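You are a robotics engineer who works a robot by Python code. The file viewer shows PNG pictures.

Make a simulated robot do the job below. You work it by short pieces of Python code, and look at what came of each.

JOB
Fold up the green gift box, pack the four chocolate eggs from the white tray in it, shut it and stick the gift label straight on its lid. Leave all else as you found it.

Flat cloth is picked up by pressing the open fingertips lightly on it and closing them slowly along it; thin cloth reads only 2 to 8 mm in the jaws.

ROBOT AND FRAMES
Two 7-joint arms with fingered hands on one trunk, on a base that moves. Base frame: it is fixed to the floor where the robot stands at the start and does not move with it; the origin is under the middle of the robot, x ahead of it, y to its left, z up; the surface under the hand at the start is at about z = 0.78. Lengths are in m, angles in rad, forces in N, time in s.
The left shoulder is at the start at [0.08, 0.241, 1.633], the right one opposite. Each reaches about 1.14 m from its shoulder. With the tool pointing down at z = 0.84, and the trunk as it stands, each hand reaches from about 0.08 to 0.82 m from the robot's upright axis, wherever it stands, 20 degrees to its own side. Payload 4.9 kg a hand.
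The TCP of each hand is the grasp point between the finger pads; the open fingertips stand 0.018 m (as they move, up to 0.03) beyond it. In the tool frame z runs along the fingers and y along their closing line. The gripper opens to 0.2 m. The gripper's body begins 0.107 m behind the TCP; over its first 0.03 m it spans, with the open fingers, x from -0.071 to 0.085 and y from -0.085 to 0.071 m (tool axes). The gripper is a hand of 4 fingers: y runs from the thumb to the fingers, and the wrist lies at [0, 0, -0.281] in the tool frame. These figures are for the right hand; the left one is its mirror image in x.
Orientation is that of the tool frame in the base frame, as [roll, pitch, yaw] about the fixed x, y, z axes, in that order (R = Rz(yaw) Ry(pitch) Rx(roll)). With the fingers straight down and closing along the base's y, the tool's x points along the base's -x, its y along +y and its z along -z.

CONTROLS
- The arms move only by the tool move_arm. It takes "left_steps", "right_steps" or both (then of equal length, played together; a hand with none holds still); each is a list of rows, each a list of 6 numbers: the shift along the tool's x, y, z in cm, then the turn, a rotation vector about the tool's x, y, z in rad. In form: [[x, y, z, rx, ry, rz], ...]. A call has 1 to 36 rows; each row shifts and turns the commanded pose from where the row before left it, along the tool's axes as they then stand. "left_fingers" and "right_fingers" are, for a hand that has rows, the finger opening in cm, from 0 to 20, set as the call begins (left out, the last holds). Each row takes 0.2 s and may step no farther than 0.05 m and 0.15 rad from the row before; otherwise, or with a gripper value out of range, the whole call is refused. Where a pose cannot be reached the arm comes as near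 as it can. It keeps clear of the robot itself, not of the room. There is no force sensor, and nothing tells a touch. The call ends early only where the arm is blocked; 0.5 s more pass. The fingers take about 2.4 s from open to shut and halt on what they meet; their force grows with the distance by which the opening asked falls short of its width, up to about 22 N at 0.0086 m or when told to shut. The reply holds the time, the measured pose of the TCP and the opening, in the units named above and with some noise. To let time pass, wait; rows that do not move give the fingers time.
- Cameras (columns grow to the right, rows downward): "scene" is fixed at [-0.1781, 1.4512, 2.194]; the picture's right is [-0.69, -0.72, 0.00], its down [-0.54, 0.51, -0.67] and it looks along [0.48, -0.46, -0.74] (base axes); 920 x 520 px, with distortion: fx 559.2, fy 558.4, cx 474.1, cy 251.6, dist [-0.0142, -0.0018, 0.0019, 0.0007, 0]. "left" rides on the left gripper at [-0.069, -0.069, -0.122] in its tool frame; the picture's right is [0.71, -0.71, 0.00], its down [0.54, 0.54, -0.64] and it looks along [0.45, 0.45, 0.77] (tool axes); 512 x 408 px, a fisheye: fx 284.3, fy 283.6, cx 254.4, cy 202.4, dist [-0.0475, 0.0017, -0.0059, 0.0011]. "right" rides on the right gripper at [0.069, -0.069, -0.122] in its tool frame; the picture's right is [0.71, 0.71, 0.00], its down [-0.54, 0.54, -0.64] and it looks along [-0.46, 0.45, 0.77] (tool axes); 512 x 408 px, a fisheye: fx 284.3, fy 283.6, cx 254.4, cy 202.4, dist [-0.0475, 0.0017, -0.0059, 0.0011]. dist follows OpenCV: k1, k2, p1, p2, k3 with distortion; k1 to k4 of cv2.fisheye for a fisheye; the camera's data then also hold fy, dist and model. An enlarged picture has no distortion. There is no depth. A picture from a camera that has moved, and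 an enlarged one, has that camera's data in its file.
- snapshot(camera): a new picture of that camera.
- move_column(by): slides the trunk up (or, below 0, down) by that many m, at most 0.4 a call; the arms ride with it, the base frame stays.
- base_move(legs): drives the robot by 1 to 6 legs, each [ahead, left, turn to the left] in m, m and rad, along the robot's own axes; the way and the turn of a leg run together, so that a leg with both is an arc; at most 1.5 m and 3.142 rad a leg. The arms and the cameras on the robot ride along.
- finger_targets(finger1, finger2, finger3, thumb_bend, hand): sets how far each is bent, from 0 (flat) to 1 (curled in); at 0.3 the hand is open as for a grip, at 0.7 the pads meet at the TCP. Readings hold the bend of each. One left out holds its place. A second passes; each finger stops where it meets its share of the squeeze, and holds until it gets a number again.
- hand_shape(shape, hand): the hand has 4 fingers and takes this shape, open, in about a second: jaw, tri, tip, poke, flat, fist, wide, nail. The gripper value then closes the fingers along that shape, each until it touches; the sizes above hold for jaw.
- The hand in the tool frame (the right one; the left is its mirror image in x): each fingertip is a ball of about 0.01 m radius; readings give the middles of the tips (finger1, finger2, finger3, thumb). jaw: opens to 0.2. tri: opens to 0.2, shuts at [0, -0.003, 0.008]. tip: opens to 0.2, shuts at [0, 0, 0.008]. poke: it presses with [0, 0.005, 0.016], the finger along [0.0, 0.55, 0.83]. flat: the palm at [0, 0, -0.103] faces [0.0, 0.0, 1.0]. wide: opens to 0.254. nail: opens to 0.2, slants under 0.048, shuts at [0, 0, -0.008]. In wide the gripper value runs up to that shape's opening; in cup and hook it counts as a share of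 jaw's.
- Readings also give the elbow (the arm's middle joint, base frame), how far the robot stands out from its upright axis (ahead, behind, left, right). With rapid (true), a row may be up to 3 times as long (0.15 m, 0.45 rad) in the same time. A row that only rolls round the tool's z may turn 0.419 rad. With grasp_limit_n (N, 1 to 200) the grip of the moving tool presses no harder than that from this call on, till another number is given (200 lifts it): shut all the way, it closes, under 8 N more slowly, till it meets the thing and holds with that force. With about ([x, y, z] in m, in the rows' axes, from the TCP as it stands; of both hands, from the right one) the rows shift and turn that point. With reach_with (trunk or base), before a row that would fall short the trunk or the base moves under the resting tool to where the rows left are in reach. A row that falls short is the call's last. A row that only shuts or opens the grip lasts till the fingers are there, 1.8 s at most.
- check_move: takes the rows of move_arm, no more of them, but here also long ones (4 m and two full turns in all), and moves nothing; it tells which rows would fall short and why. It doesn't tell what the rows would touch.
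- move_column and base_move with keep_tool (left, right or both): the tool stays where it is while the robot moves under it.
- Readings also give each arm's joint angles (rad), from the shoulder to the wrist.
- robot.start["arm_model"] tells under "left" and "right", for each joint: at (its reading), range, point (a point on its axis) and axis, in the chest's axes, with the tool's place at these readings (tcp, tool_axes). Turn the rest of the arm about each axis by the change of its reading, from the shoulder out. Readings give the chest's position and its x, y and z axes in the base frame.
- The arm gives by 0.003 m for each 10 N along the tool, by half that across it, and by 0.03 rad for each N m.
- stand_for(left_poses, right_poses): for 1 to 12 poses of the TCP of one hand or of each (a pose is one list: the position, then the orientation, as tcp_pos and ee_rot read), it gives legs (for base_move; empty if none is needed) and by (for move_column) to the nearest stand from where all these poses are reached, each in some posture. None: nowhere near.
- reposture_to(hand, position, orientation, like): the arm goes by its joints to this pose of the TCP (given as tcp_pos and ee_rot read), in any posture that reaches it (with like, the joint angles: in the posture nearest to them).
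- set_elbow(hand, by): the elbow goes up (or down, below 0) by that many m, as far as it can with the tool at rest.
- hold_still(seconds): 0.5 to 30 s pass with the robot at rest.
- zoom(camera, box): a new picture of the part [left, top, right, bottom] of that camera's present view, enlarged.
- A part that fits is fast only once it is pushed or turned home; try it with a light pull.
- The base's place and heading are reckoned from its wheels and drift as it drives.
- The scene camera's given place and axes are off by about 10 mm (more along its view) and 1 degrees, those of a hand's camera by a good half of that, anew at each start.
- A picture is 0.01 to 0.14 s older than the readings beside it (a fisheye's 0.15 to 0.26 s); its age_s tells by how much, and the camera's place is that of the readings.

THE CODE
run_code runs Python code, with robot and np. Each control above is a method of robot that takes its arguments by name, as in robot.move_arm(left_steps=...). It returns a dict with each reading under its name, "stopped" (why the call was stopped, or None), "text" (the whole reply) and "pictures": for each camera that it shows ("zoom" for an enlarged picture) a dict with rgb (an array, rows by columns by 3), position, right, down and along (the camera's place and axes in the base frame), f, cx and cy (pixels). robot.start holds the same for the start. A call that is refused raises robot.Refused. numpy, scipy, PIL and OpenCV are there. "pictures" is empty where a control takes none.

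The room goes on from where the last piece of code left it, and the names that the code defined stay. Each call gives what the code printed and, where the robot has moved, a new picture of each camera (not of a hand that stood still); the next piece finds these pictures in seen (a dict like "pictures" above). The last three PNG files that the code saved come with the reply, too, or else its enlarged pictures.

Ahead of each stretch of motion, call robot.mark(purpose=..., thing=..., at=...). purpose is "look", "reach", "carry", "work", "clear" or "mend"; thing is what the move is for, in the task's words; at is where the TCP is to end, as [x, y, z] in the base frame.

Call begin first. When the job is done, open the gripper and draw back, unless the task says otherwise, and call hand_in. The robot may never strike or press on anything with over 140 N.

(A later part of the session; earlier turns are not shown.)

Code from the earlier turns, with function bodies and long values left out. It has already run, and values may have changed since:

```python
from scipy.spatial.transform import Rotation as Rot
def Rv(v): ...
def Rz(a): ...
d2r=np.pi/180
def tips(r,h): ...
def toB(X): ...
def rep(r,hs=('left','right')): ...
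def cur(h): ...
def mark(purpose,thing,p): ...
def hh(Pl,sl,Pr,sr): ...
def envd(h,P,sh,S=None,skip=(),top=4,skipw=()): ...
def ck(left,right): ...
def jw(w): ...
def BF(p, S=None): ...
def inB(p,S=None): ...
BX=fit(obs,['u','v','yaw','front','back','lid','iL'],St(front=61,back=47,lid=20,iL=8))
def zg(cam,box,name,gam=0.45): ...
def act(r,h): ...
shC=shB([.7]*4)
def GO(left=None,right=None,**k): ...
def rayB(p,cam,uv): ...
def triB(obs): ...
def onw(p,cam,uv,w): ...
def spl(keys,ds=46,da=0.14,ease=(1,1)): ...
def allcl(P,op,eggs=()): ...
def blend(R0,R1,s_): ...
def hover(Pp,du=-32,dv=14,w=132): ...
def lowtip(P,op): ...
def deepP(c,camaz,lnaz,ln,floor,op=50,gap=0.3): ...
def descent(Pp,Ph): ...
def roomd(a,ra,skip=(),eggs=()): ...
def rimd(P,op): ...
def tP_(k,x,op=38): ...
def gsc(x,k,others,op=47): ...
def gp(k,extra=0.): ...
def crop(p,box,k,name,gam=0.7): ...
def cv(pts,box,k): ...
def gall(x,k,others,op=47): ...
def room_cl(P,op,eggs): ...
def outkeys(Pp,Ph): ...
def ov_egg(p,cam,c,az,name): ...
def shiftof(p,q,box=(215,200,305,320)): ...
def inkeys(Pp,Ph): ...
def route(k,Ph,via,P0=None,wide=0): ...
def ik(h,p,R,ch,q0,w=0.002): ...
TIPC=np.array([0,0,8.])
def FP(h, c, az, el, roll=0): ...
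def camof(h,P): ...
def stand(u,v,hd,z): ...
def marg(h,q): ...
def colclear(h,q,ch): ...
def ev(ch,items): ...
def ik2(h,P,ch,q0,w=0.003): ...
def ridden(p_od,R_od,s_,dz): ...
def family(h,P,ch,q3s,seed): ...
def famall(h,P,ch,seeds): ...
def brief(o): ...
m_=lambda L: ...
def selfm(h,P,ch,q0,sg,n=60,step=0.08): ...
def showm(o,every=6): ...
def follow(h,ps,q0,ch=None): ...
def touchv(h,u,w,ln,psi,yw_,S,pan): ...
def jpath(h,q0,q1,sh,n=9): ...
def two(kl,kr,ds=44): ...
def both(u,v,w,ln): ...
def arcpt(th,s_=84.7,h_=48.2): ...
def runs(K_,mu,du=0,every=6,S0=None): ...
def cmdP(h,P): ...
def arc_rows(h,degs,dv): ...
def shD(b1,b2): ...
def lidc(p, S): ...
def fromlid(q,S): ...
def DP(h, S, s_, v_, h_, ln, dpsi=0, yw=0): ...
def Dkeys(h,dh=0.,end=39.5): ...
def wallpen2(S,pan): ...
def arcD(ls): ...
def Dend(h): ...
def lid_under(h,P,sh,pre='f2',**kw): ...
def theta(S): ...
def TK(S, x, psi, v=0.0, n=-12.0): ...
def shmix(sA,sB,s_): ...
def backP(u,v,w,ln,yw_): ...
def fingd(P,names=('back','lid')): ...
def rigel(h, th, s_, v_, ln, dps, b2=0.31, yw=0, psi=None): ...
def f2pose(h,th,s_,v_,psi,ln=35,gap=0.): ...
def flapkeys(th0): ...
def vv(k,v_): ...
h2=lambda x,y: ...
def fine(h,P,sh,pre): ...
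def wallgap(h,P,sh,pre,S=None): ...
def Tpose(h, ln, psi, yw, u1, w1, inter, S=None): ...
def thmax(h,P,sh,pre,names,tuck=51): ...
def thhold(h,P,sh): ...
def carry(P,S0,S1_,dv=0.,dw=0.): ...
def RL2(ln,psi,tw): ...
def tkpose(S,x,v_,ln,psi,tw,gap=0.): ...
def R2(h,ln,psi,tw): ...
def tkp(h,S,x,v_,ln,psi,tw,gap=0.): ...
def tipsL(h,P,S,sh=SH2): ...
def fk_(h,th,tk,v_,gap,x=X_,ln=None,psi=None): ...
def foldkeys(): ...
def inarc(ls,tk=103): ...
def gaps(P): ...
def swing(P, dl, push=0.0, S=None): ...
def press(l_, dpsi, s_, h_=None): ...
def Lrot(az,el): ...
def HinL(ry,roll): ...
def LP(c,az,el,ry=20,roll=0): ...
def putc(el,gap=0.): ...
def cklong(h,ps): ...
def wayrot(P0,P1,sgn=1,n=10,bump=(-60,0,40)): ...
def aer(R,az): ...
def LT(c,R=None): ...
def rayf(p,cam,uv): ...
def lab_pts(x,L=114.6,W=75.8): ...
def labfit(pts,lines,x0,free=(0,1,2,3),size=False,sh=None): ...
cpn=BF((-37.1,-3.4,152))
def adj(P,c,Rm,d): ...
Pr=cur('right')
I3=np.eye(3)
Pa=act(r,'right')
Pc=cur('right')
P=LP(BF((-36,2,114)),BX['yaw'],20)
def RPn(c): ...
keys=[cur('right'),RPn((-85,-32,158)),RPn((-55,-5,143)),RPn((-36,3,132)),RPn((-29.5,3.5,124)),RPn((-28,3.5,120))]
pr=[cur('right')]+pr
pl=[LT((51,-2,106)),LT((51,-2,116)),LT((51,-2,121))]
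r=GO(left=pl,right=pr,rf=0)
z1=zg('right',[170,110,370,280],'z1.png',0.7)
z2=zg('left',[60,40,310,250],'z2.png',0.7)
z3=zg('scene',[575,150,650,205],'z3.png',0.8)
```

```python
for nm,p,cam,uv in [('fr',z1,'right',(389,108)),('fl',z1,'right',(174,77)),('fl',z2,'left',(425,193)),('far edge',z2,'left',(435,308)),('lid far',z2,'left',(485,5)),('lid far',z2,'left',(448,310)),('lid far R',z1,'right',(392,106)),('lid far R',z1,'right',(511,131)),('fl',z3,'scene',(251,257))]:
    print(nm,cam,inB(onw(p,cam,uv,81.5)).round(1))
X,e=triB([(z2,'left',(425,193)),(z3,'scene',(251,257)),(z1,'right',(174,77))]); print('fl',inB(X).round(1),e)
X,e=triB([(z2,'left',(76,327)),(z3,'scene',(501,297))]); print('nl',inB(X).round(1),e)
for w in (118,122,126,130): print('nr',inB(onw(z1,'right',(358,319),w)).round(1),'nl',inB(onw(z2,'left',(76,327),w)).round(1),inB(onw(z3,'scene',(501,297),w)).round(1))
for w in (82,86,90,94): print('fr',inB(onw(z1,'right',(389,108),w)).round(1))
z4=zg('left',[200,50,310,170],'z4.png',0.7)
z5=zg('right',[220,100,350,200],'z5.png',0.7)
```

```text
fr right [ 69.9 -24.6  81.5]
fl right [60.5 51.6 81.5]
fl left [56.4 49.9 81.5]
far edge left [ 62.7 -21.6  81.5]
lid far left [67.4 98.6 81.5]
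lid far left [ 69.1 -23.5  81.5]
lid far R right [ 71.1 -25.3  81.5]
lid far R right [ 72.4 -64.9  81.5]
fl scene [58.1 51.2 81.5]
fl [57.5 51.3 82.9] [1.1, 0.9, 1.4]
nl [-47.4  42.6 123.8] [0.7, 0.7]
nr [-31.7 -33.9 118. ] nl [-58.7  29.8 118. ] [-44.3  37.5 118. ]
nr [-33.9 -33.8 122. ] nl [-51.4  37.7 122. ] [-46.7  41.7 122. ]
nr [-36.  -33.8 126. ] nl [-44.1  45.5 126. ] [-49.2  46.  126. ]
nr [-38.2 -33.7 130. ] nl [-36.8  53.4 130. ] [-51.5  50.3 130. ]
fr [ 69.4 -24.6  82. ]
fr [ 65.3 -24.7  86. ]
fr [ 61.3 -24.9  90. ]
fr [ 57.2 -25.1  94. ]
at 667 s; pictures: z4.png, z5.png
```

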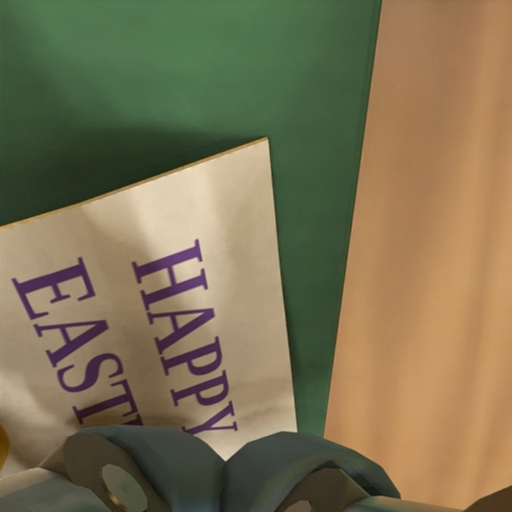

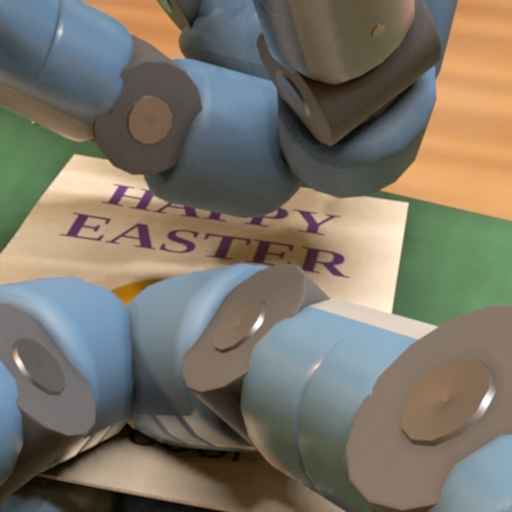

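```python
P0=cur('right'); c0=P0[0]+P0[1]@TIPC; Rb=Rz(BX['yaw']*d2r)
def RA(yaw,roll,d,P=P0,c=c0): return adj(P,c,Rb@Rz(yaw*d2r)@Rv([roll*d2r,0,0])@Rb.T,d)
pr=[RA(-1.5,1,(0,-1.5,2)),RA(-3.8,2.4,(1,-4,2)),RA(-4.8,3,(2,-5,0.5))]
print([envd('right',pr[-1],jw(op),top=1) for op in (0,25,30,35)])
mark('mend','gift label',pr[-1][0])
r=GO(right=pr)
rep(r,('right',))
z1=zg('right',[170,110,370,280],'z1.png',0.7)
z2=zg('left',[60,40,310,250],'z2.png',0.7)
z3=zg('scene',[575,150,650,205],'z3.png',0.8)
```

```text
[[(10.7, 'f2m', 'lid')], [(1.4, 'f2m', 'lid')], [(-0.2, 'f2m', 'lid')], [(-1.6, 'f2m', 'lid')]]
t 669.1 stopped None base [0.0841, 0.0052, -0.029] chest z 1.564
  right tcpB [-79.1  24.9 122.9] err [ 0.1  1.4 -0.3] [ 2. -3.  5.] w 0.0039 wide [0.7, 0.7, 0.7, 0.69]
    tipsB [[-70.0, 16.9, 125.6], [-75.4, 18.9, 112.1], [-76.2, 34.5, 113.4], [-70.1, 32.2, 126.8]] q [0.087, -0.445, -0.419, 1.71, -0.272, -0.065, 2.548]
t 669.1 stopped None base [0.0841, 0.0052, -0.029] chest z 1.564
  right tcpB [-79.1  24.9 122.9] err [ 0.1  1.4 -0.3] [ 2. -3.  5.] w 0.0039 wide [0.7, 0.7, 0.7, 0.69]
    tipsB [[-70.0, 16.9, 125.6], [-75.4, 18.9, 112.1], [-76.2, 34.5, 113.4], [-70.1, 32.2, 126.8]] q [0.087, -0.445, -0.419, 1.71, -0.272, -0.065, 2.548]
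at 669 s; pictures: scene, right, z1.png, z2.png, z3.png
```

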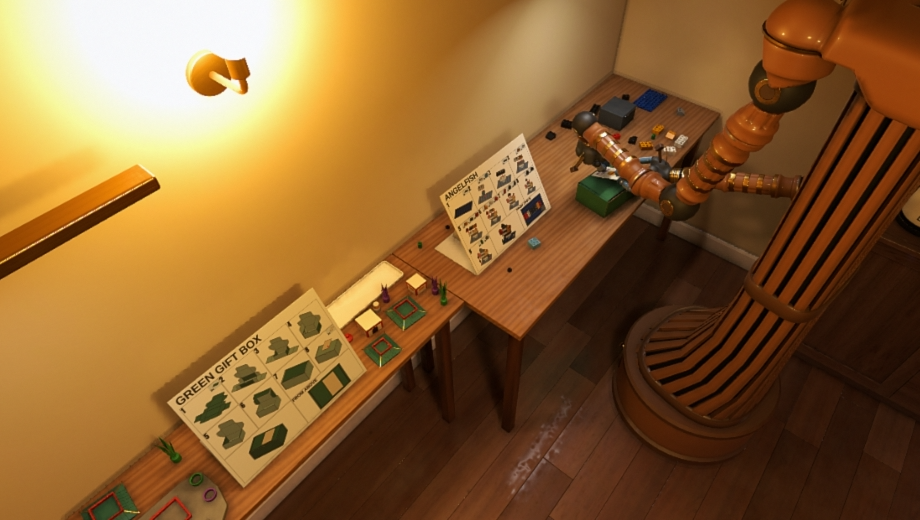

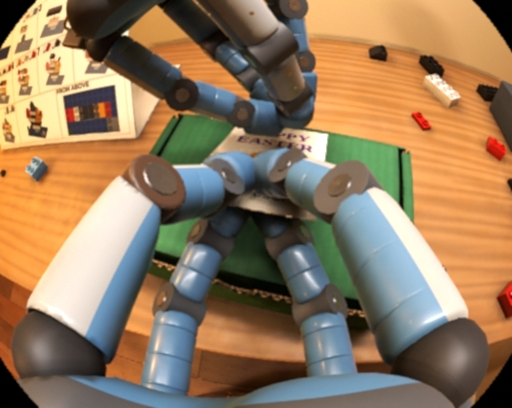

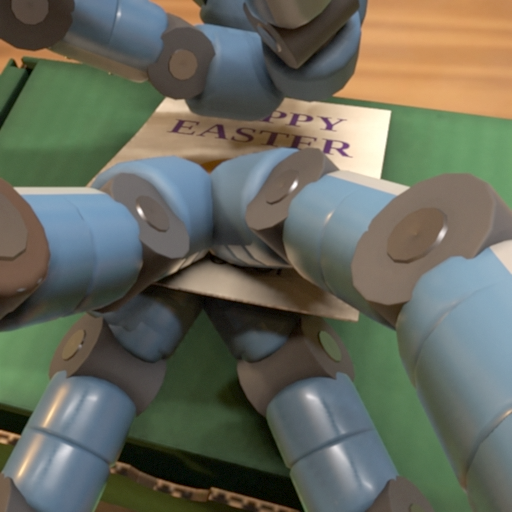

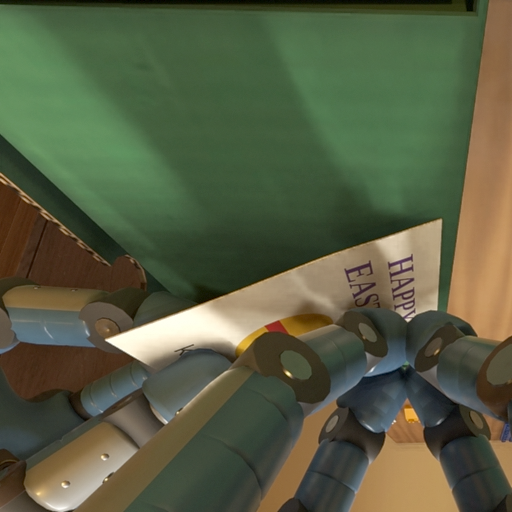

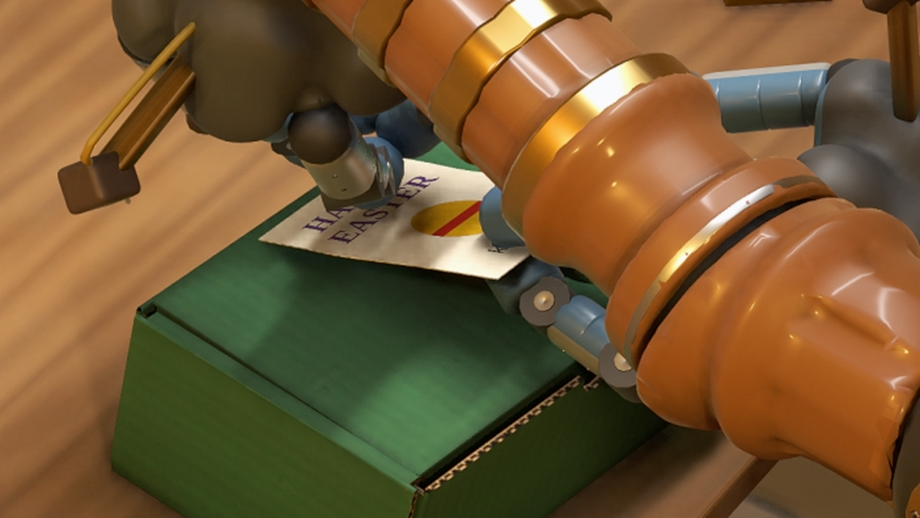

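```python
for nm,p,cam,uv in [('fr',z1,'right',(391,111)),('l edge',z1,'right',(166,97)),('far',z1,'right',(286,99)),('fl',z2,'left',(442,219)),('far edge',z2,'left',(438,310)),('lid far',z2,'left',(485,5)),('lid far',z2,'left',(448,310)),('lid far R',z1,'right',(335,97)),('lid far R',z1,'right',(511,119)),('lid far L',z1,'right',(25,57)),('fl',z3,'scene',(259,239))]:
    print(nm,cam,inB(onw(p,cam,uv,81.5)).round(1))
X,e=triB([(z2,'left',(442,219)),(z3,'scene',(259,239))]); print('fl',inB(X).round(1),e)
X,e=triB([(z2,'left',(106,339)),(z3,'scene',(499,279))]); print('nl',inB(X).round(1),e)
for w in (122,126,130): print('nr',inB(onw(z1,'right',(358,319),w)).round(1))
```

```text
fr right [ 67.  -36.   81.5]
l edge right [59.  42.9 81.5]
far right [65.9  0.3 81.5]
fl left [62.6 38.6 81.5]
far edge left [ 64.3 -23.5  81.5]
lid far left [67.6 98.8 81.5]
lid far left [ 69.2 -23.5  81.5]
lid far R right [ 70.1 -16.3  81.5]
lid far R right [ 70.6 -74.5  81.5]
lid far L right [ 69.6 104.7  81.5]
fl scene [63.  40.5 81.5]
fl [62.3 41.1 83. ] [0.6, 0.6]
nl [-41.7  37.4 125.6] [0.3, 0.3]
nr [-36.3 -38.3 122. ]
nr [-38.4 -38.2 126. ]
nr [-40.6 -38.2 130. ]
at 669 s; pictures: none, as the robot has not moved
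```

```python
P1=cur('right'); c1=P1[0]+P1[1]@TIPC
pr=[RA(-0.6,0,(0,0.2,0),P1,c1),RA(-1.2,0,(0,0.4,0),P1,c1)]
pl=[LT((51,-3,117)),LT((50.5,-3,112)),LT((50,-3,105)),LT((50,-3,99)),LT((50,-3,96)),LT((50,-3,94)),LT((50,-3,94))]
mark('work','gift label',pl[-1][0])
r=GO(left=pl,right=pr)
rep(r,())
print(inB(toB(tips(r,'left'))*1000).round(1))
z1=zg('right',[170,110,370,280],'z1.png',0.7)
z2=zg('left',[60,40,310,250],'z2.png',0.7)
z3=zg('scene',[575,150,650,205],'z3.png',0.8)
```

```text
t 671.0 stopped None base [0.0842, 0.0052, -0.029] chest z 1.5626
  left tcpB [  4.8  11.9 104.3] err [1.9 2.6 3.5] [-1. -6.  5.] w 0.0003 fingers [0.69, 0.67, 0.68, 0.7]
    tipsB [[-4.2, 12.5, 93.6], [-10.0, 0.6, 102.6], [6.8, -2.6, 100.3], [10.6, 10.6, 94.0]] q [0.009, 0.19, -0.162, 1.464, 0.576, -1.534, -2.155]
  right tcpB [-77.8  23.6 122.5] err [ 1.3 -0.5 -0.7] [ 1. -2. 25.] w 0.0035 wide [0.7, 0.7, 0.7, 0.69]
    tipsB [[-68.2, 17.8, 124.4], [-74.2, 17.5, 111.7], [-73.9, 32.9, 114.1], [-68.9, 30.9, 126.4]] q [0.089, -0.442, -0.421, 1.707, -0.272, -0.066, 2.548]
t 671.0 stopped None base [0.0842, 0.0052, -0.029] chest z 1.5626
[[ 42.4   2.6  93.6]
 [ 39.4 -10.3 102.6]
 [ 56.6  -9.5 100.3]
 [ 57.2   4.2  94. ]]
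at 671 s; pictures: scene, left, z1.png, z2.png, z3.png
```

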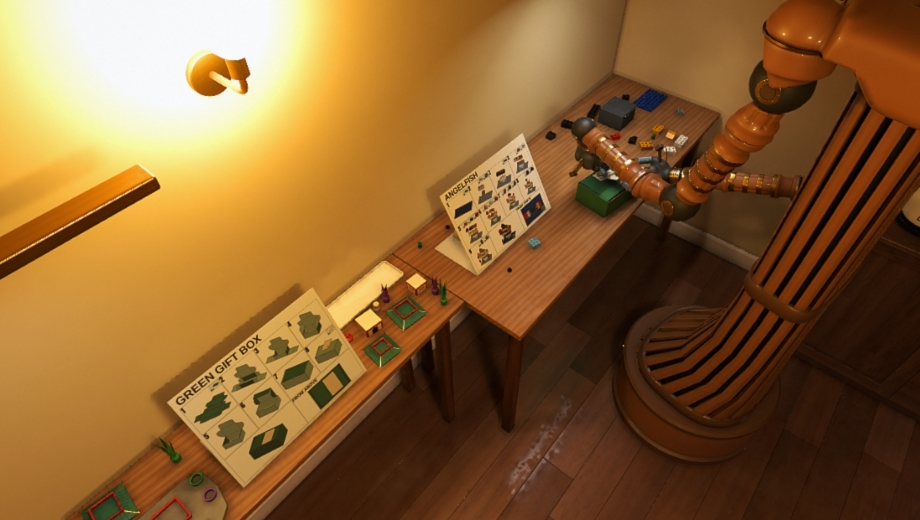

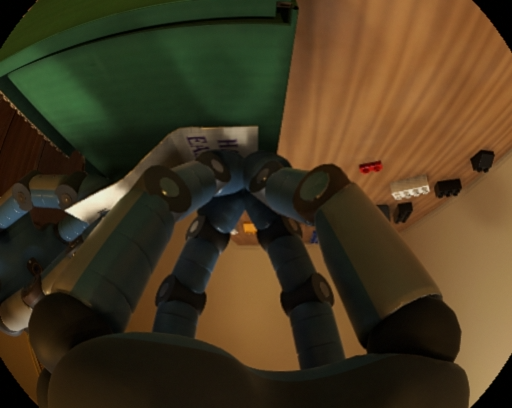

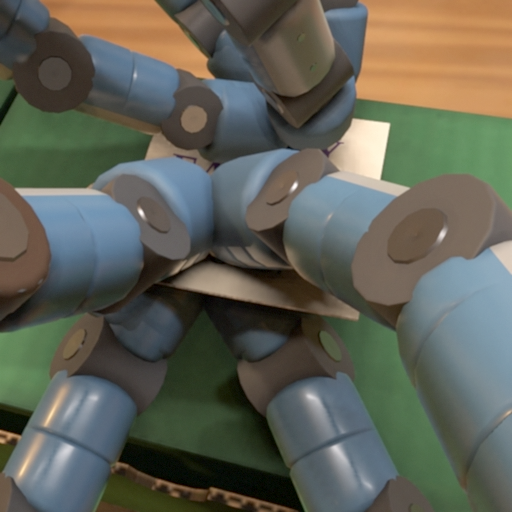

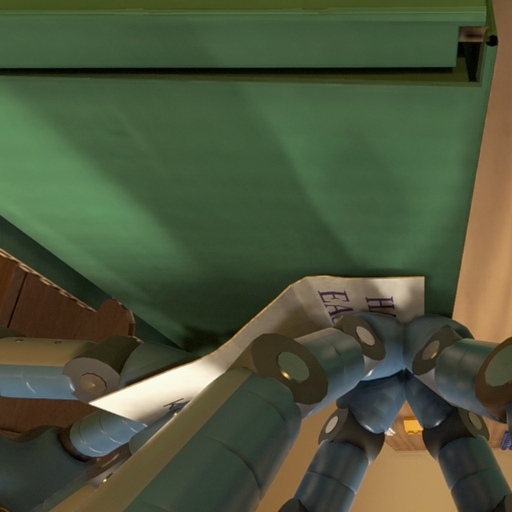

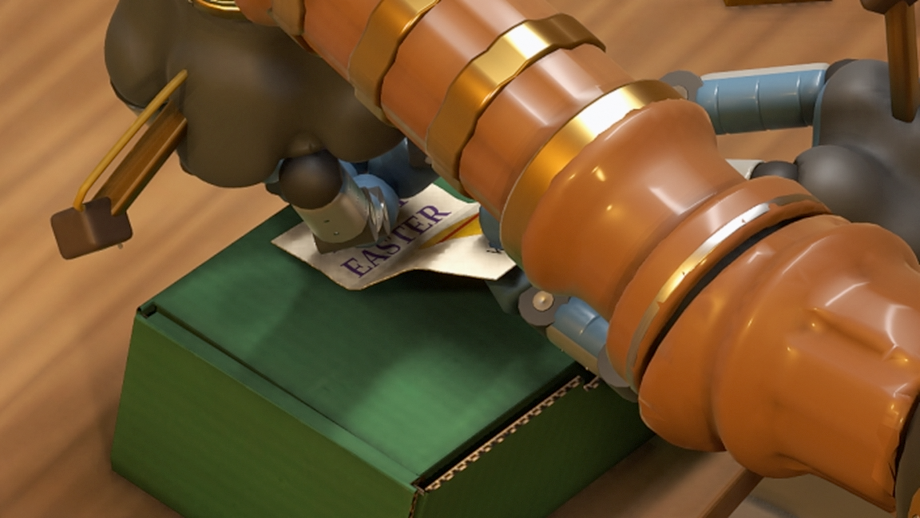

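```python
for nm,p,cam,uv in [('fr',z1,'right',(389,124)),('r',z1,'right',(380,178)),('l edge',z1,'right',(155,135)),('far',z1,'right',(354,119)),('fl',z2,'left',(424,276)),('l',z2,'left',(330,276)),('l',z2,'left',(303,277)),('far edge',z2,'left',(424,314)),('lid far',z2,'left',(479,90)),('lid far',z2,'left',(453,314)),('lid left',z2,'left',(0,75)),('lid left',z2,'left',(468,84)),('fl',z3,'scene',(271,241)),('l',z3,'scene',(346,289))]:
    print(nm,cam,inB(onw(p,cam,uv,82)).round(1))
Pa=act(r,'right'); Pc=cur('right')
Pn=(Pc[0],Pa[1])
print([envd('right',Pa,jw(op),top=1) for op in (0,25,30,35)])
print(inB(Pa[0]+Pa[1]@TIPC))
ds=[(0,0,3),(-2,0,5),(-10,0,5),(-22,0,5),(-38,-2,6),(-54,-12,12),(-68,-32,26),(-78,-54,42),(-82,-65,50)]
path=[adj(Pn,cpn,I3,d) for d in ds]
print(ck(None,path))
print([envd('right',p,jw(32),top=1)[0][0] for p in path])
```

```text
fr right [ 61.2 -35.7  82. ]
r right [ 37.6 -36.3  82. ]
l edge right [41.1 40.9 82. ]
far right [ 61.4 -24.   82. ]
fl left [57.7 38.  82. ]
l left [27.4 38.1 82. ]
l left [18.6 37.6 82. ]
far edge left [58.1 12.9 82. ]
lid far left [66.6 97.4 82. ]
lid far left [69.3 12.8 82. ]
lid left left [-18.4  99.9  82. ]
lid left left [64.5 98.6 82. ]
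fl scene [58.7 38.5 82. ]
l scene [20.7 39.3 82. ]
[[(10.0, 'f2m', 'lid')], [(0.5, 'f2m', 'lid')], [(-1.2, 'f2m', 'lid')], [(-2.6, 'f2m', 'lid')]]
[-24.67079983  -1.08802001 119.87840071]
every row is in reach
[2.1, 4.4, 4.9, 6.9, 12.8, 24.9, 44.2, 63.0, 71.9]
at 671 s; pictures: scene
```

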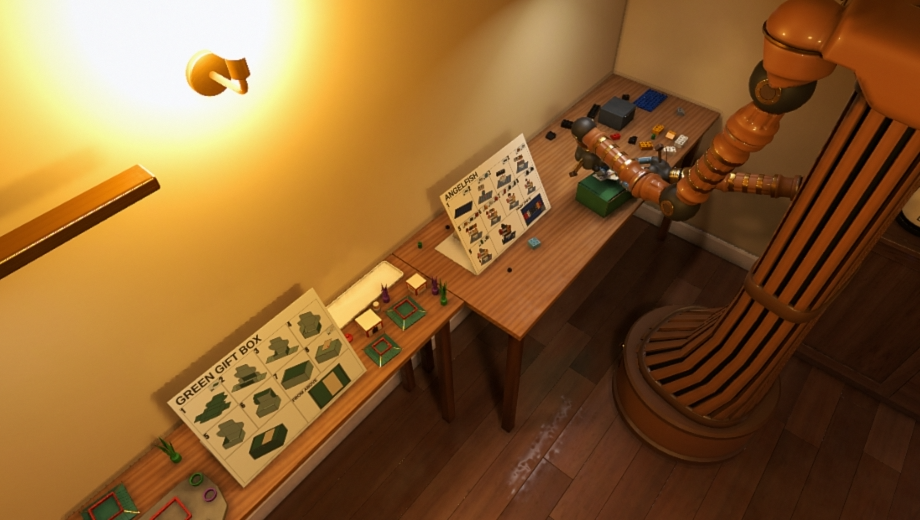

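```python
mark('clear','gift label',path[-1][0])
r=GO(right=[path[0],adj(Pn,cpn,I3,(0,0,5)),path[1],path[2],path[3],path[4]],rf=3.0)
rep(r,())
print(inB(toB(tips(r,'right'))*1000).round(1))
z1=zg('right',[130,80,400,300],'z1.png',0.7)
z2=zg('left',[30,40,310,270],'z2.png',0.7)
z3=zg('scene',[575,150,650,205],'z3.png',0.8)
```

```text
t 672.8 stopped None base [0.0841, 0.0052, -0.029] chest z 1.5626
  right tcpB [-116.9   29.4  127.6] err [-0.3 -1.4 -1.6] [ 1.  0. 20.] w 0.0315 wide [0.64, 0.64, 0.64, 0.64]
    tipsB [[-102.3, 11.1, 140.1], [-114.5, 12.6, 106.2], [-116.1, 48.5, 110.2], [-104.5, 46.2, 143.0]] q [0.012, -0.515, -0.363, 1.77, -0.25, -0.051, 2.524]
t 672.8 stopped None base [0.0841, 0.0052, -0.029] chest z 1.5626
[[-52.9 -21.1 140.1]
 [-65.1 -22.5 106.2]
 [-74.8  12.1 110.2]
 [-63.   12.6 143. ]]
at 673 s; pictures: scene, right, z1.png, z2.png, z3.png
```

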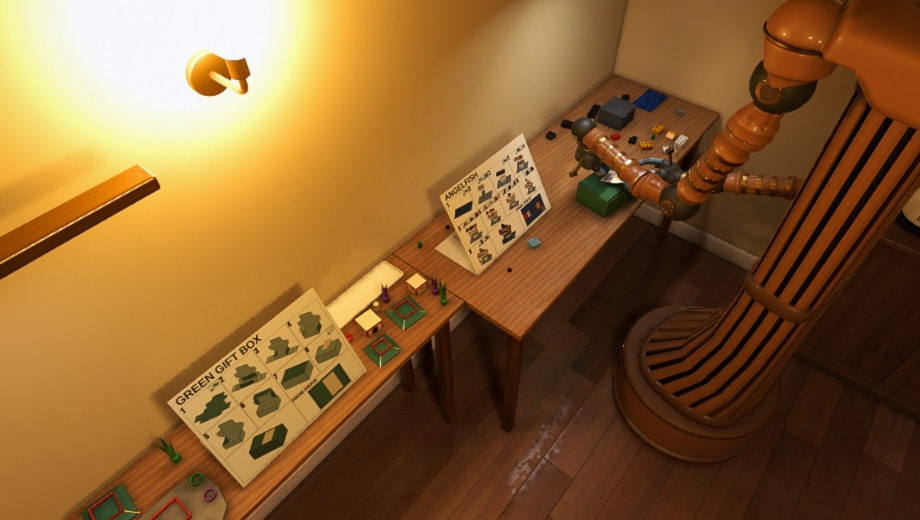

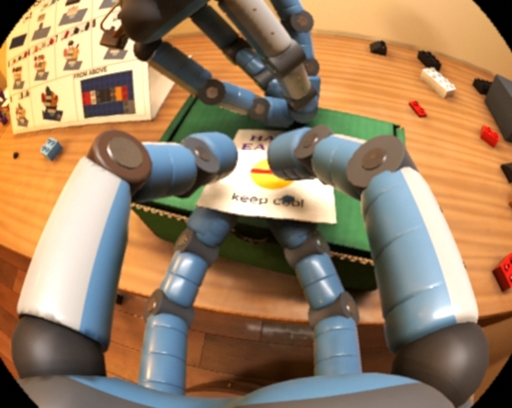

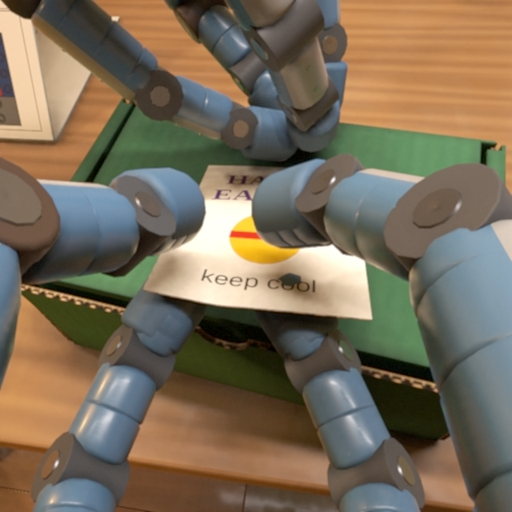

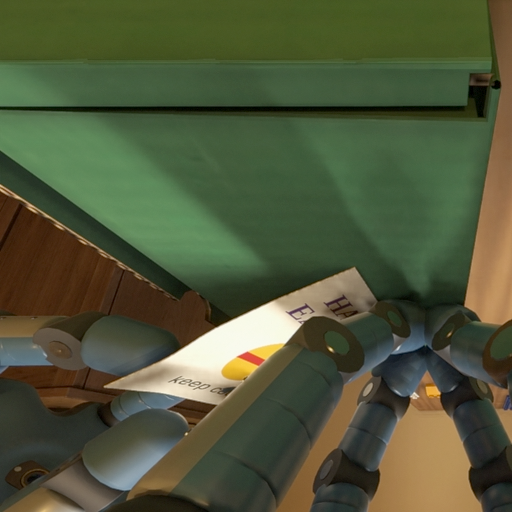

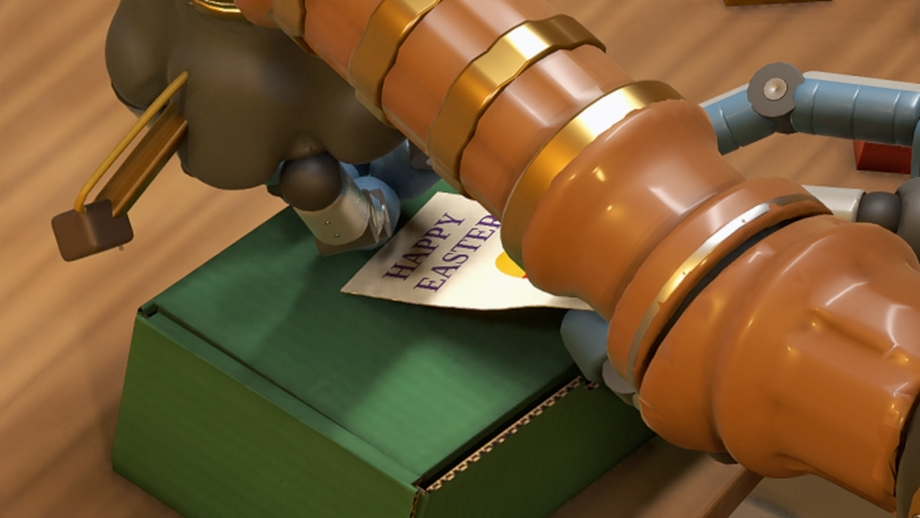

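```python
rep(r)
print(inB(toB(tips(r,'left'))*1000).round(1))
z1=zg('right',[185,150,355,270],'z1.png',0.8)
z2=zg('left',[30,130,200,270],'z2.png',0.7)
z3=zg('right',[250,170,330,240],'z3.png',0.8)
print(r['text'][:3000])
```

```text
t 672.8 stopped None base [0.0841, 0.0052, -0.029] chest z 1.5626
  left tcpB [  4.5  10.3 103.9] err [1.6 0.9 3.1] [-1. -4.  4.] w 0.0002 fingers [0.69, 0.67, 0.68, 0.7]
    tipsB [[-4.5, 10.8, 93.2], [-10.3, -1.1, 102.2], [6.5, -4.3, 99.9], [8.6, 9.2, 94.5]] q [0.009, 0.192, -0.162, 1.459, 0.578, -1.532, -2.155]
  right tcpB [-116.9   29.4  127.6] err [-0.3 -1.4 -1.6] [ 1.  0. 20.] w 0.0315 wide [0.64, 0.64, 0.64, 0.64]
    tipsB [[-102.3, 11.1, 140.1], [-114.5, 12.6, 106.2], [-116.1, 48.5, 110.2], [-104.5, 46.2, 143.0]] q [0.012, -0.515, -0.363, 1.77, -0.25, -0.051, 2.524]
[[ 42.5   1.   93.2]
 [ 39.5 -11.9 102.2]
 [ 56.6 -11.2  99.9]
 [ 55.5   2.3  94.5]]
t: 672.8
left_tcp_pos: [0.7083, 0.0124, 0.8829]
left_ee_rot: [2.728, -0.387, -0.699]
left_grip_width: 0.0002
left_shape: fingers
left_bend: [0.69, 0.67, 0.68, 0.7]
left_fingertips: [[-0.0094, 0.0032, 0.0098], [-0.0004, 0.0164, 0.009], [0.0104, 0.003, 0.0107], [-0.0005, -0.0064, 0.0081]]
left_joint angles: [0.009, 0.192, -0.162, 1.459, 0.578, -1.532, -2.155]
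left_elbow: [0.2966, 0.2367, 1.1322]
right_tcp_pos: [0.5858, 0.0032, 0.9066]
right_ee_rot: [-1.992, -0.64, -0.983]
right_grip_width: 0.0315
right_shape: wide
right_bend: [0.64, 0.64, 0.64, 0.64]
right_fingertips: [[0.0253, 0.0, 0.0079], [0.0005, 0.0262, 0.0077], [-0.0245, 0.0001, 0.0081], [0.0, -0.0246, 0.0081]]
right_joint angles: [0.012, -0.515, -0.363, 1.77, -0.25, -0.051, 2.524]
right_elbow: [-0.029, -0.2115, 1.1534]
right joints allow a turn about the tool's z of: [1.047, -6.283]
trunk travel left (down, up): [-0.58, 0.26]
robot x, y, heading: [0.0841, 0.0052, -0.029]
stands out: [0.693, 0.3, 0.32, 0.32]
chest position: [0.0884, 0.0093, 1.5626]
chest axes: [[0.9995, -0.031, -0.0013], [0.031, 0.9995, -0.0002], [0.0013, 0.0002, 1.0]]
at 673 s; pictures: z1.png, z2.png, z3.png
```

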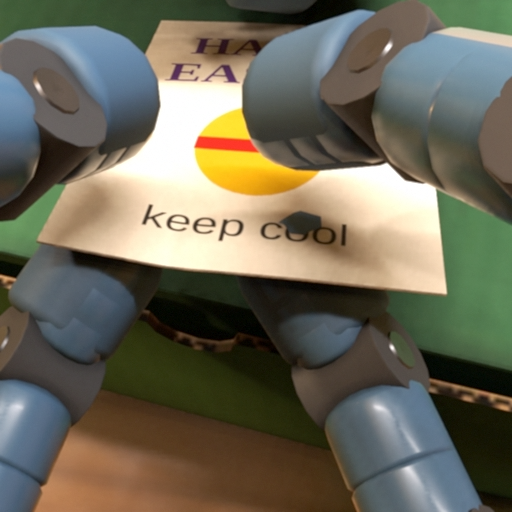

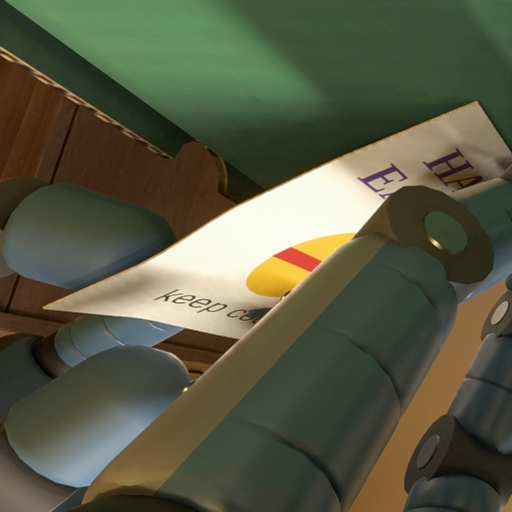

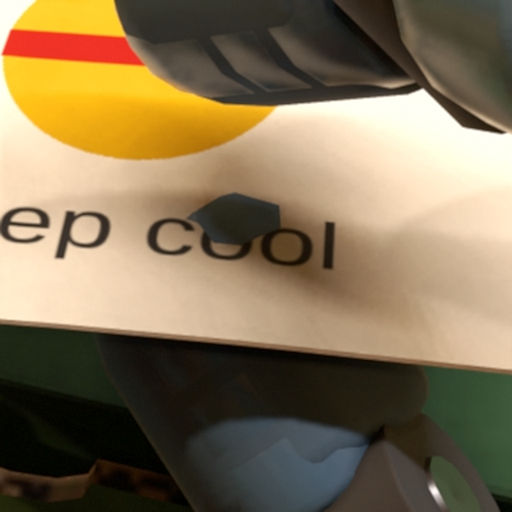

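```python
X,e=triB([(z1,'right',(38,241)),(z2,'left',(43,307))]); nl=inB(X); print('nl',nl.round(1),e)
X,e=triB([(z1,'right',(302,222)),(z2,'left',(259,314))]); pk=inB(X); print('poke',pk.round(1),e)
X,e=triB([(z1,'right',(161,21)),(z2,'left',(477,101))]); fl=inB(X); print('fl',fl.round(1),e)
o,D=rayB(z1,'right',(446,294)); o=inB(o); D=D[0]@Rb
ts=np.linspace(60,200,1400); Q=o+ts[:,None]*D; dd=np.linalg.norm(Q-nl,axis=1)
for i in np.where(np.diff(np.sign(dd-75.8)))[0]: print('nr',Q[i].round(1))
print('min',dd.min(),Q[dd.argmin()])
X,e=triB([(z1,'right',(149,215)),(z2,'left',(163,295))]); print('k',inB(X).round(1),e)
print(inB(toB(tips(r,'right'))*1000).round(1))
za=zg('scene',[590,160,640,195],'za.png',0.8)
zb=zg('left',[40,140,130,230],'zb.png',0.7)
zc=zg('left',[90,90,230,220],'zc.png',0.7)
```

```text
nl [-79.   24.2 126. ] [1.1, 1.1]
poke [-58.7 -22.2 117.8] [1.7, 1.7]
fl [21.4 39.7 82.7] [1.8, 1.8]
min 76.01485301537457 [-74.98592731 -51.23766081 134.38944568]
k [-65.1   7.9 119.3] [1.7, 1.7]
[[-52.9 -21.1 140.1]
 [-65.1 -22.5 106.2]
 [-74.8  12.1 110.2]
 [-63.   12.6 143. ]]
at 673 s; pictures: za.png, zb.png, zc.png
```

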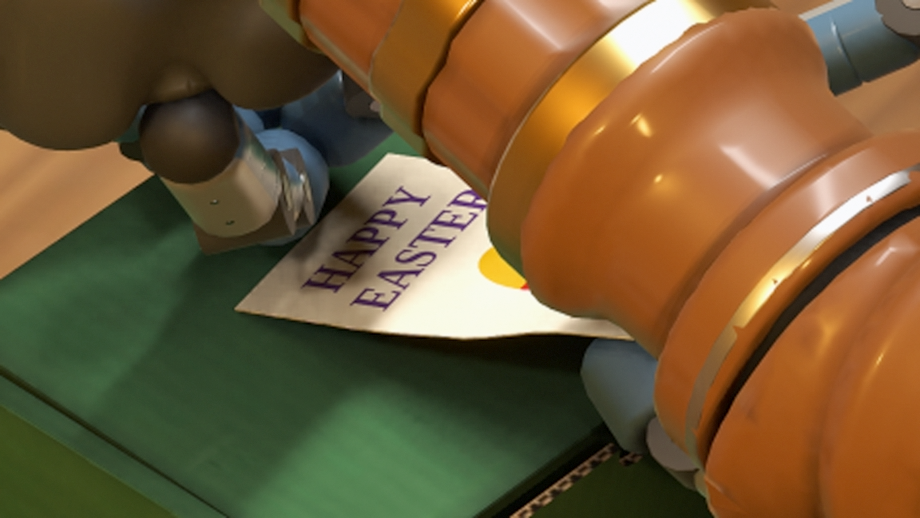

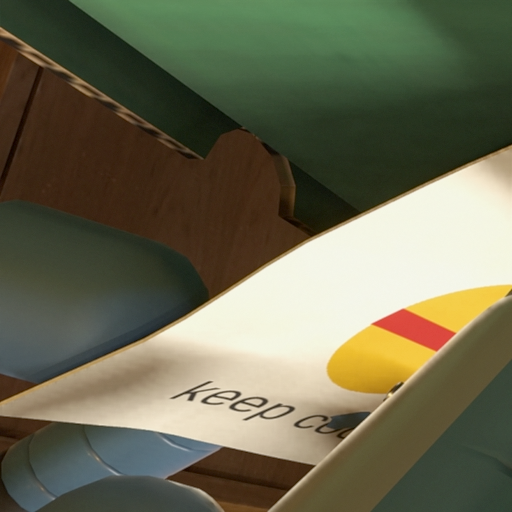

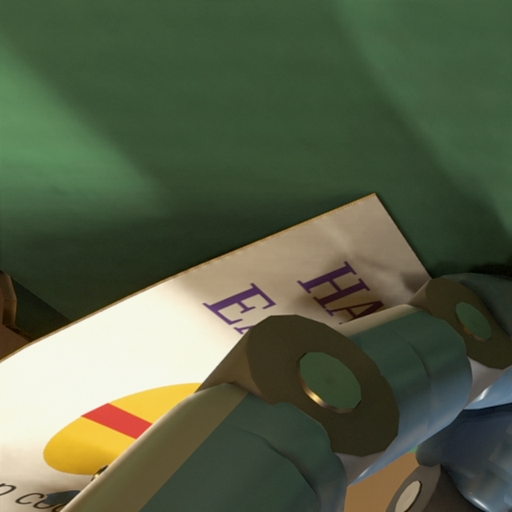

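```python
def onpl(p,cam,uv,A,Bp):
    o,D=rayB(p,cam,uv); o=inB(o); D=D[0]@Rb; n=np.cross(Bp-A,[0,0,1.]); return o+D*((A-o)@n)/(D@n)
def trace(p,cam,pts):
    Q=np.array([onpl(p,cam,uv,fl,nl) for uv in pts]); return Q
for nm,p,cam,pts in [('za',za,'scene',[(235,310),(300,321),(380,332),(430,337),(470,340),(520,335),(560,333),(630,339)]),('zc',zc,'left',[(375,193),(280,232),(190,272),(100,315),(0,371)]),('zb',zb,'left',[(511,148),(400,198),(305,240),(250,278),(190,315),(100,365),(0,412)])]:
    Q=trace(p,cam,pts); print(nm); 
    for i,q in enumerate(Q): print('  ',q.round(1),'' if i==0 else round(np.degrees(np.arctan2(q[2]-Q[i-1][2],np.linalg.norm((q-Q[i-1])[:2]))),1))
zd=zg('right',[215,185,345,240],'zd.png',1.6)
ze=zg('left',[60,160,130,230],'ze.png',1.3)
print({k:v for k,v in robot.start.items() if k not in('pictures','arm_model','text')})
```

```text
za
   [22.5 39.8 80. ] 
   [ 5.6 37.2 85.6] 18.3
   [-14.9  34.1  93.3] 20.3
   [-27.4  32.1  98.5] 22.5
   [-37.3  30.6 103. ] 24.0
   [-49.   28.8 111. ] 33.9
   [-58.4  27.4 116.7] 31.2
   [-75.3  24.8 124.1] 23.3
zc
   [19.8 39.4 81. ] 
   [ 4.3 37.  86.6] 19.9
   [-10.3  34.8  92.6] 21.9
   [-24.9  32.5  99.1] 23.9
   [-40.7  30.1 107.8] 28.5
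zb
   [-8.8 35.  91.9] 
   [-24.1  32.7  98.2] 22.3
   [-37.3  30.6 103.6] 21.8
   [-44.4  29.5 108.7] 35.5
   [-52.3  28.3 113.6] 31.6
   [-64.2  26.5 120.1] 28.3
   [-77.9  24.4 126.1] 23.4
{'stopped': None, 't': 0.0, 'left_tcp_pos': [0.6717, 0.153, 1.0806], 'left_ee_rot': [3.141, -0.003, 3.141], 'left_grip_width': 0.1996, 'left_shape': 'jaw', 'left_bend': [0.3, 0.3, 0.3, 0.3], 'left_fingertips': [[-0.1098, -0.0002, 0.0083], [0.0005, 0.1092, 0.008], [0.11, -0.0003, 0.0079], [0.0002, -0.1098, 0.0087]], 'left_joint angles': [-0.232, 0.372, 0.113, 1.628, -0.045, -1.995, 1.679], 'left_elbow': [0.2774, 0.1967, 1.2321], 'right_tcp_pos': [0.5753, -0.4953, 1.0642], 'right_ee_rot': [3.139, -0.003, -3.141], 'right_grip_width': 0.2, 'right_shape': 'jaw', 'right_bend': [0.3, 0.3, 0.3, 0.3], 'right_fingertips': [[0.1089, 0.0002, 0.0075], [-0.0004, 0.1092, 0.0076], [-0.1091, 0.0001, 0.0076], [0.0006, -0.11, 0.0082]], 'right_joint angles': [0.773, 0.286, -0.363, 1.733, 0.112, -1.997, -1.95], 'right_elbow': [0.2085, -0.3441, 1.213], 'trunk travel left (down, up)': [-0.65, 0.19], 'robot x, y, heading': [-0.0015, 0.001, -0.005], 'stands out': [0.793, 0.3, 0.333, 0.617], 'chest position': [0.0064, -0.0019, 1.6322], 'chest axes': [[1.0, 0.0, -0.0039], [0.0, 1.0, 0.0012], [0.0039, -0.0012, 1.0]]}
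at 673 s; pictures: zd.png, ze.png
```

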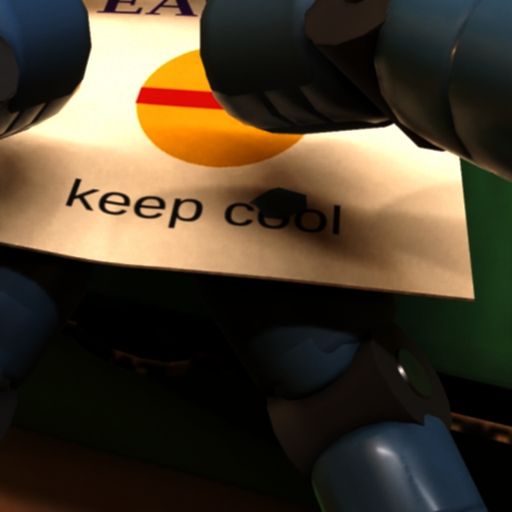

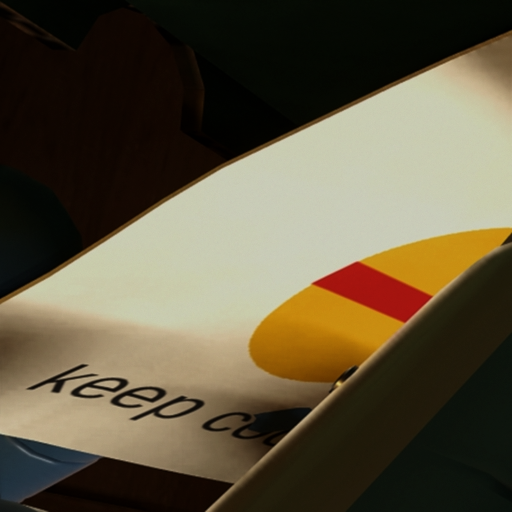

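```python
Pa=act(r,'right'); Pc=cur('right'); Pn=(Pc[0],Pc[1])
PIN=Pa[1].T@(BF(pk)-Pa[0]); print('pin in tool',PIN.round(1))
ds=[(0,1,0),(0.5,4.5,0),(3,9.5,0),(10,12,0),(20,12.5,0),(29,12.5,0),(33,12.5,0)]
pr=[adj(Pn,cpn,I3,d) for d in ds]
pl=[LT((50,-3,102)),LT((50,-3,114)),LT((50,-3,120))]
print([envd('right',p,jw(31),top=1)[0][0] for p in pr], hh(pl[-1],shC,pr[-1],jw(31)))
mark('mend','gift label',pr[-1][0])
r=GO(left=pl,right=pr)
rep(r,())
print(inB(toB(tips(r,'right'))*1000).round(1))
z1=zg('right',[150,90,390,280],'z1.png',0.7)
z2=zg('left',[50,40,310,250],'z2.png',0.7)
z3=zg('scene',[575,150,650,205],'z3.png',0.8)
```

```text
pin in tool [10.1 17.3  9.7]
[13.1, 12.9, 12.0, 9.2, 6.7, 6.0, 5.7] (24.9, 'f2m', 'f1dT')
t 675.0 stopped None base [0.0841, 0.0052, -0.029] chest z 1.5624
  left tcpB [  3.6  11.  125.1] err [ 0.7  1.6 -1.7] [ 2. -1.  4.] w 0.0007 fingers [0.68, 0.67, 0.68, 0.7]
    tipsB [[-5.0, 13.0, 112.0], [-9.7, -0.8, 122.7], [6.6, -3.8, 120.0], [10.4, 10.1, 112.0]] q [0.007, 0.187, -0.164, 1.518, 0.574, -1.58, -2.124]
  right tcpB [-80.2  36.1 129.3] err [1.4 0.6 0.1] [ 1.  0. 20.] w 0.0305 wide [0.64, 0.64, 0.64, 0.64]
    tipsB [[-65.6, 17.7, 141.8], [-77.5, 20.4, 108.0], [-79.4, 55.1, 111.9], [-67.8, 52.9, 144.7]] q [0.084, -0.45, -0.433, 1.73, -0.239, -0.08, 2.508]
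t 675.0 stopped None base [0.0841, 0.0052, -0.029] chest z 1.5624
[[-18.7  -6.3 141.8]
 [-30.8  -6.4 108. ]
 [-40.6  27.  111.9]
 [-28.8  27.4 144.7]]
at 675 s; pictures: scene, right, left, z1.png, z2.png, z3.png
```

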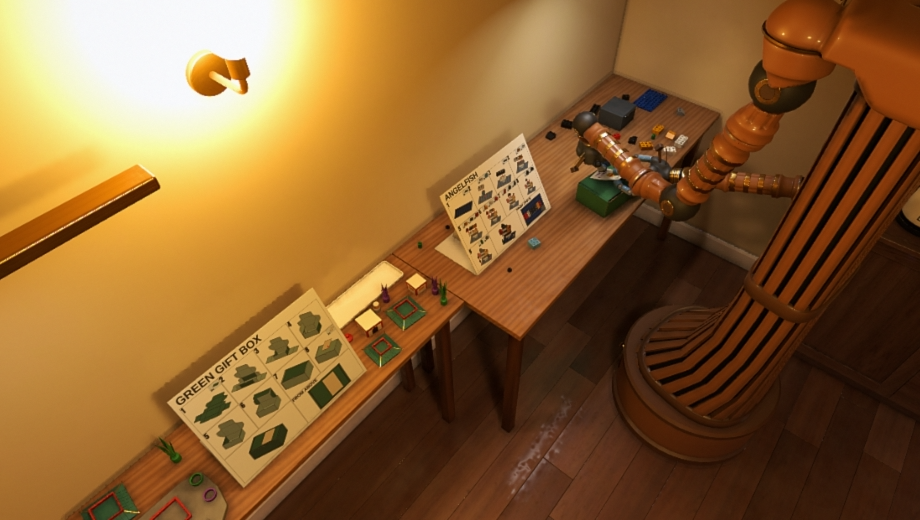

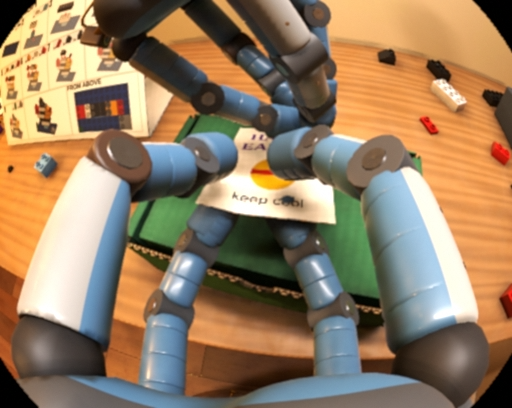

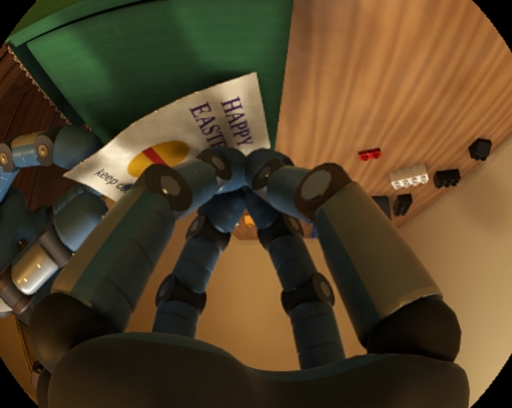

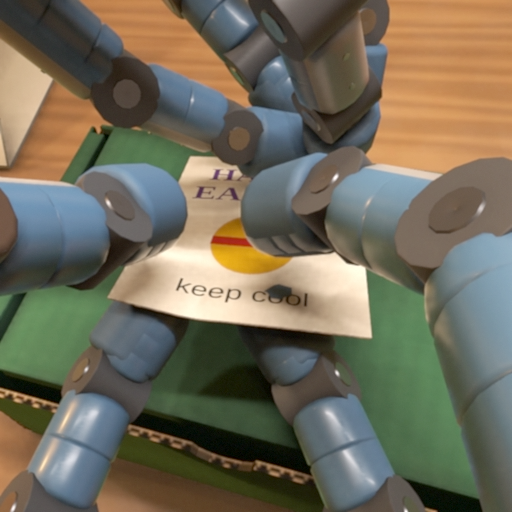

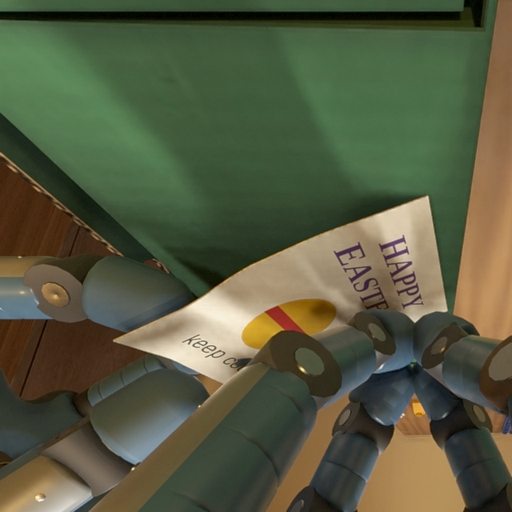

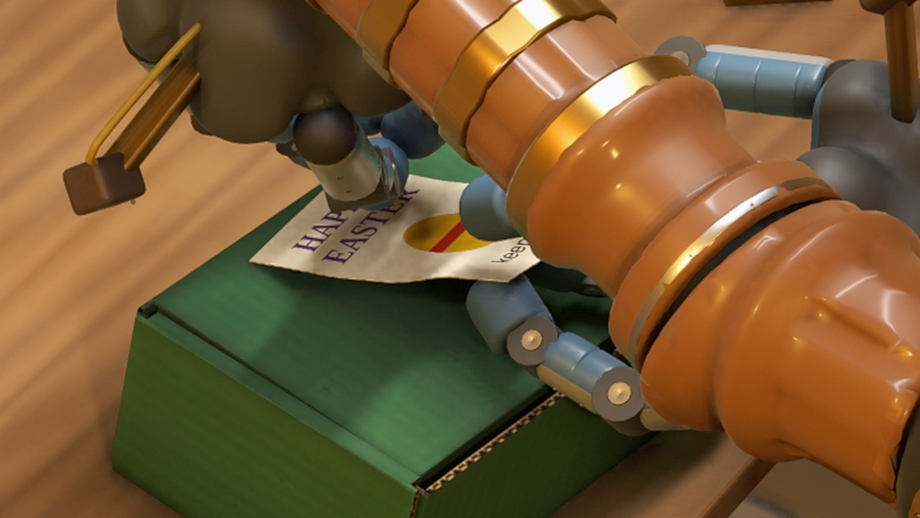

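```python
X,e=triB([(z1,'right',(190,157)),(z2,'left',(428,196)),(z3,'scene',(249,260))]); fl=inB(X); print('fl',fl.round(1),e)
X,e=triB([(z1,'right',(108,297)),(z2,'left',(112,340)),(z3,'scene',(508,283))]); nl=inB(X); print('nl',nl.round(1),e)
X,e=triB([(z1,'right',(280,291)),(z2,'left',(243,363))]); pk=inB(X); print('poke',pk.round(1),e)
print('yaw',np.degrees(np.arctan2(fl[1]-nl[1],fl[0]-nl[0])))
for nm,p,cam,uv in [('fl',z2,'left',(428,196)),('far edge',z2,'left',(447,311)),('lid far',z2,'left',(488,30)),('lid far',z2,'left',(454,311))]:
    print(nm,cam,inB(onw(p,cam,uv,82)).round(1))
Pa=act(r,'right'); print('pin pred',inB(Pa[0]+Pa[1]@PIN).round(1))
print(np.round(Rb.T@Pa[1],2))
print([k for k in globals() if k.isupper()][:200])
```

```text
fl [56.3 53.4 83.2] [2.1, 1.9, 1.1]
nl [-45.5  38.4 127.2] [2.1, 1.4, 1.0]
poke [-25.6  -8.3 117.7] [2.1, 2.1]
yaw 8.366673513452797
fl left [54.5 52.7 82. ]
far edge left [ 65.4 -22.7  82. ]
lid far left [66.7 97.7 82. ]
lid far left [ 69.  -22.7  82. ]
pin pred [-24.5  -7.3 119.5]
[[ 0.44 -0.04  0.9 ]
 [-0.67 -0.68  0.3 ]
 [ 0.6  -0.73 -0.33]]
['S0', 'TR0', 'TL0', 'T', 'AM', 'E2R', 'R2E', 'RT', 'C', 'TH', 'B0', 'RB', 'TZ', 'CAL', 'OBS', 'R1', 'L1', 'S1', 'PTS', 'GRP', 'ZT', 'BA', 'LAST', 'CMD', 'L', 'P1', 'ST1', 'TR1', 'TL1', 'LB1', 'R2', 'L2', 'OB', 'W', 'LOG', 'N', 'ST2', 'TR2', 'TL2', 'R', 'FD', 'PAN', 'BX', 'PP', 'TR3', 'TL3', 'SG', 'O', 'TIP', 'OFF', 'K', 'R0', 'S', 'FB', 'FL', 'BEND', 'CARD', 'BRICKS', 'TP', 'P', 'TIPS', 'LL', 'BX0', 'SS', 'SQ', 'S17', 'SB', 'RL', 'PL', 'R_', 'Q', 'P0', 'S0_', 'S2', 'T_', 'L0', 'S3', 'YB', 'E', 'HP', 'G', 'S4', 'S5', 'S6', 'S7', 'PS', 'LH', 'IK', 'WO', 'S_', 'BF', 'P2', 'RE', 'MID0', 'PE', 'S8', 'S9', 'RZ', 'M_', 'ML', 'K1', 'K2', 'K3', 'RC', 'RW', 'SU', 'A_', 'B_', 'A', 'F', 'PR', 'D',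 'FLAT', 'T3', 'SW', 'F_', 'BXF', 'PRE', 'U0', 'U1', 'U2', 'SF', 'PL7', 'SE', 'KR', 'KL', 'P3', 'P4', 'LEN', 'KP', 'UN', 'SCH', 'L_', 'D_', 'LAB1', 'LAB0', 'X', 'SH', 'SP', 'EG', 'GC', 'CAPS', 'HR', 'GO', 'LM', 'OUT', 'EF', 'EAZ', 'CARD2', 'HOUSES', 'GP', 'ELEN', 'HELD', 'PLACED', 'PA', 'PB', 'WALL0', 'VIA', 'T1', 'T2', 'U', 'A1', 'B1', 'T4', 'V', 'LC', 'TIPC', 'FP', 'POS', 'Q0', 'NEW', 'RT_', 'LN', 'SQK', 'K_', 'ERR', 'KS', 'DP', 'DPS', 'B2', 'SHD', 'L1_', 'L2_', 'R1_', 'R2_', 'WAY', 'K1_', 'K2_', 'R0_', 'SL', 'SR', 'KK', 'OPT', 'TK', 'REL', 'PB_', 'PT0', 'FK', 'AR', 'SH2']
at 675 s; pictures: none, as the robot has not moved
```

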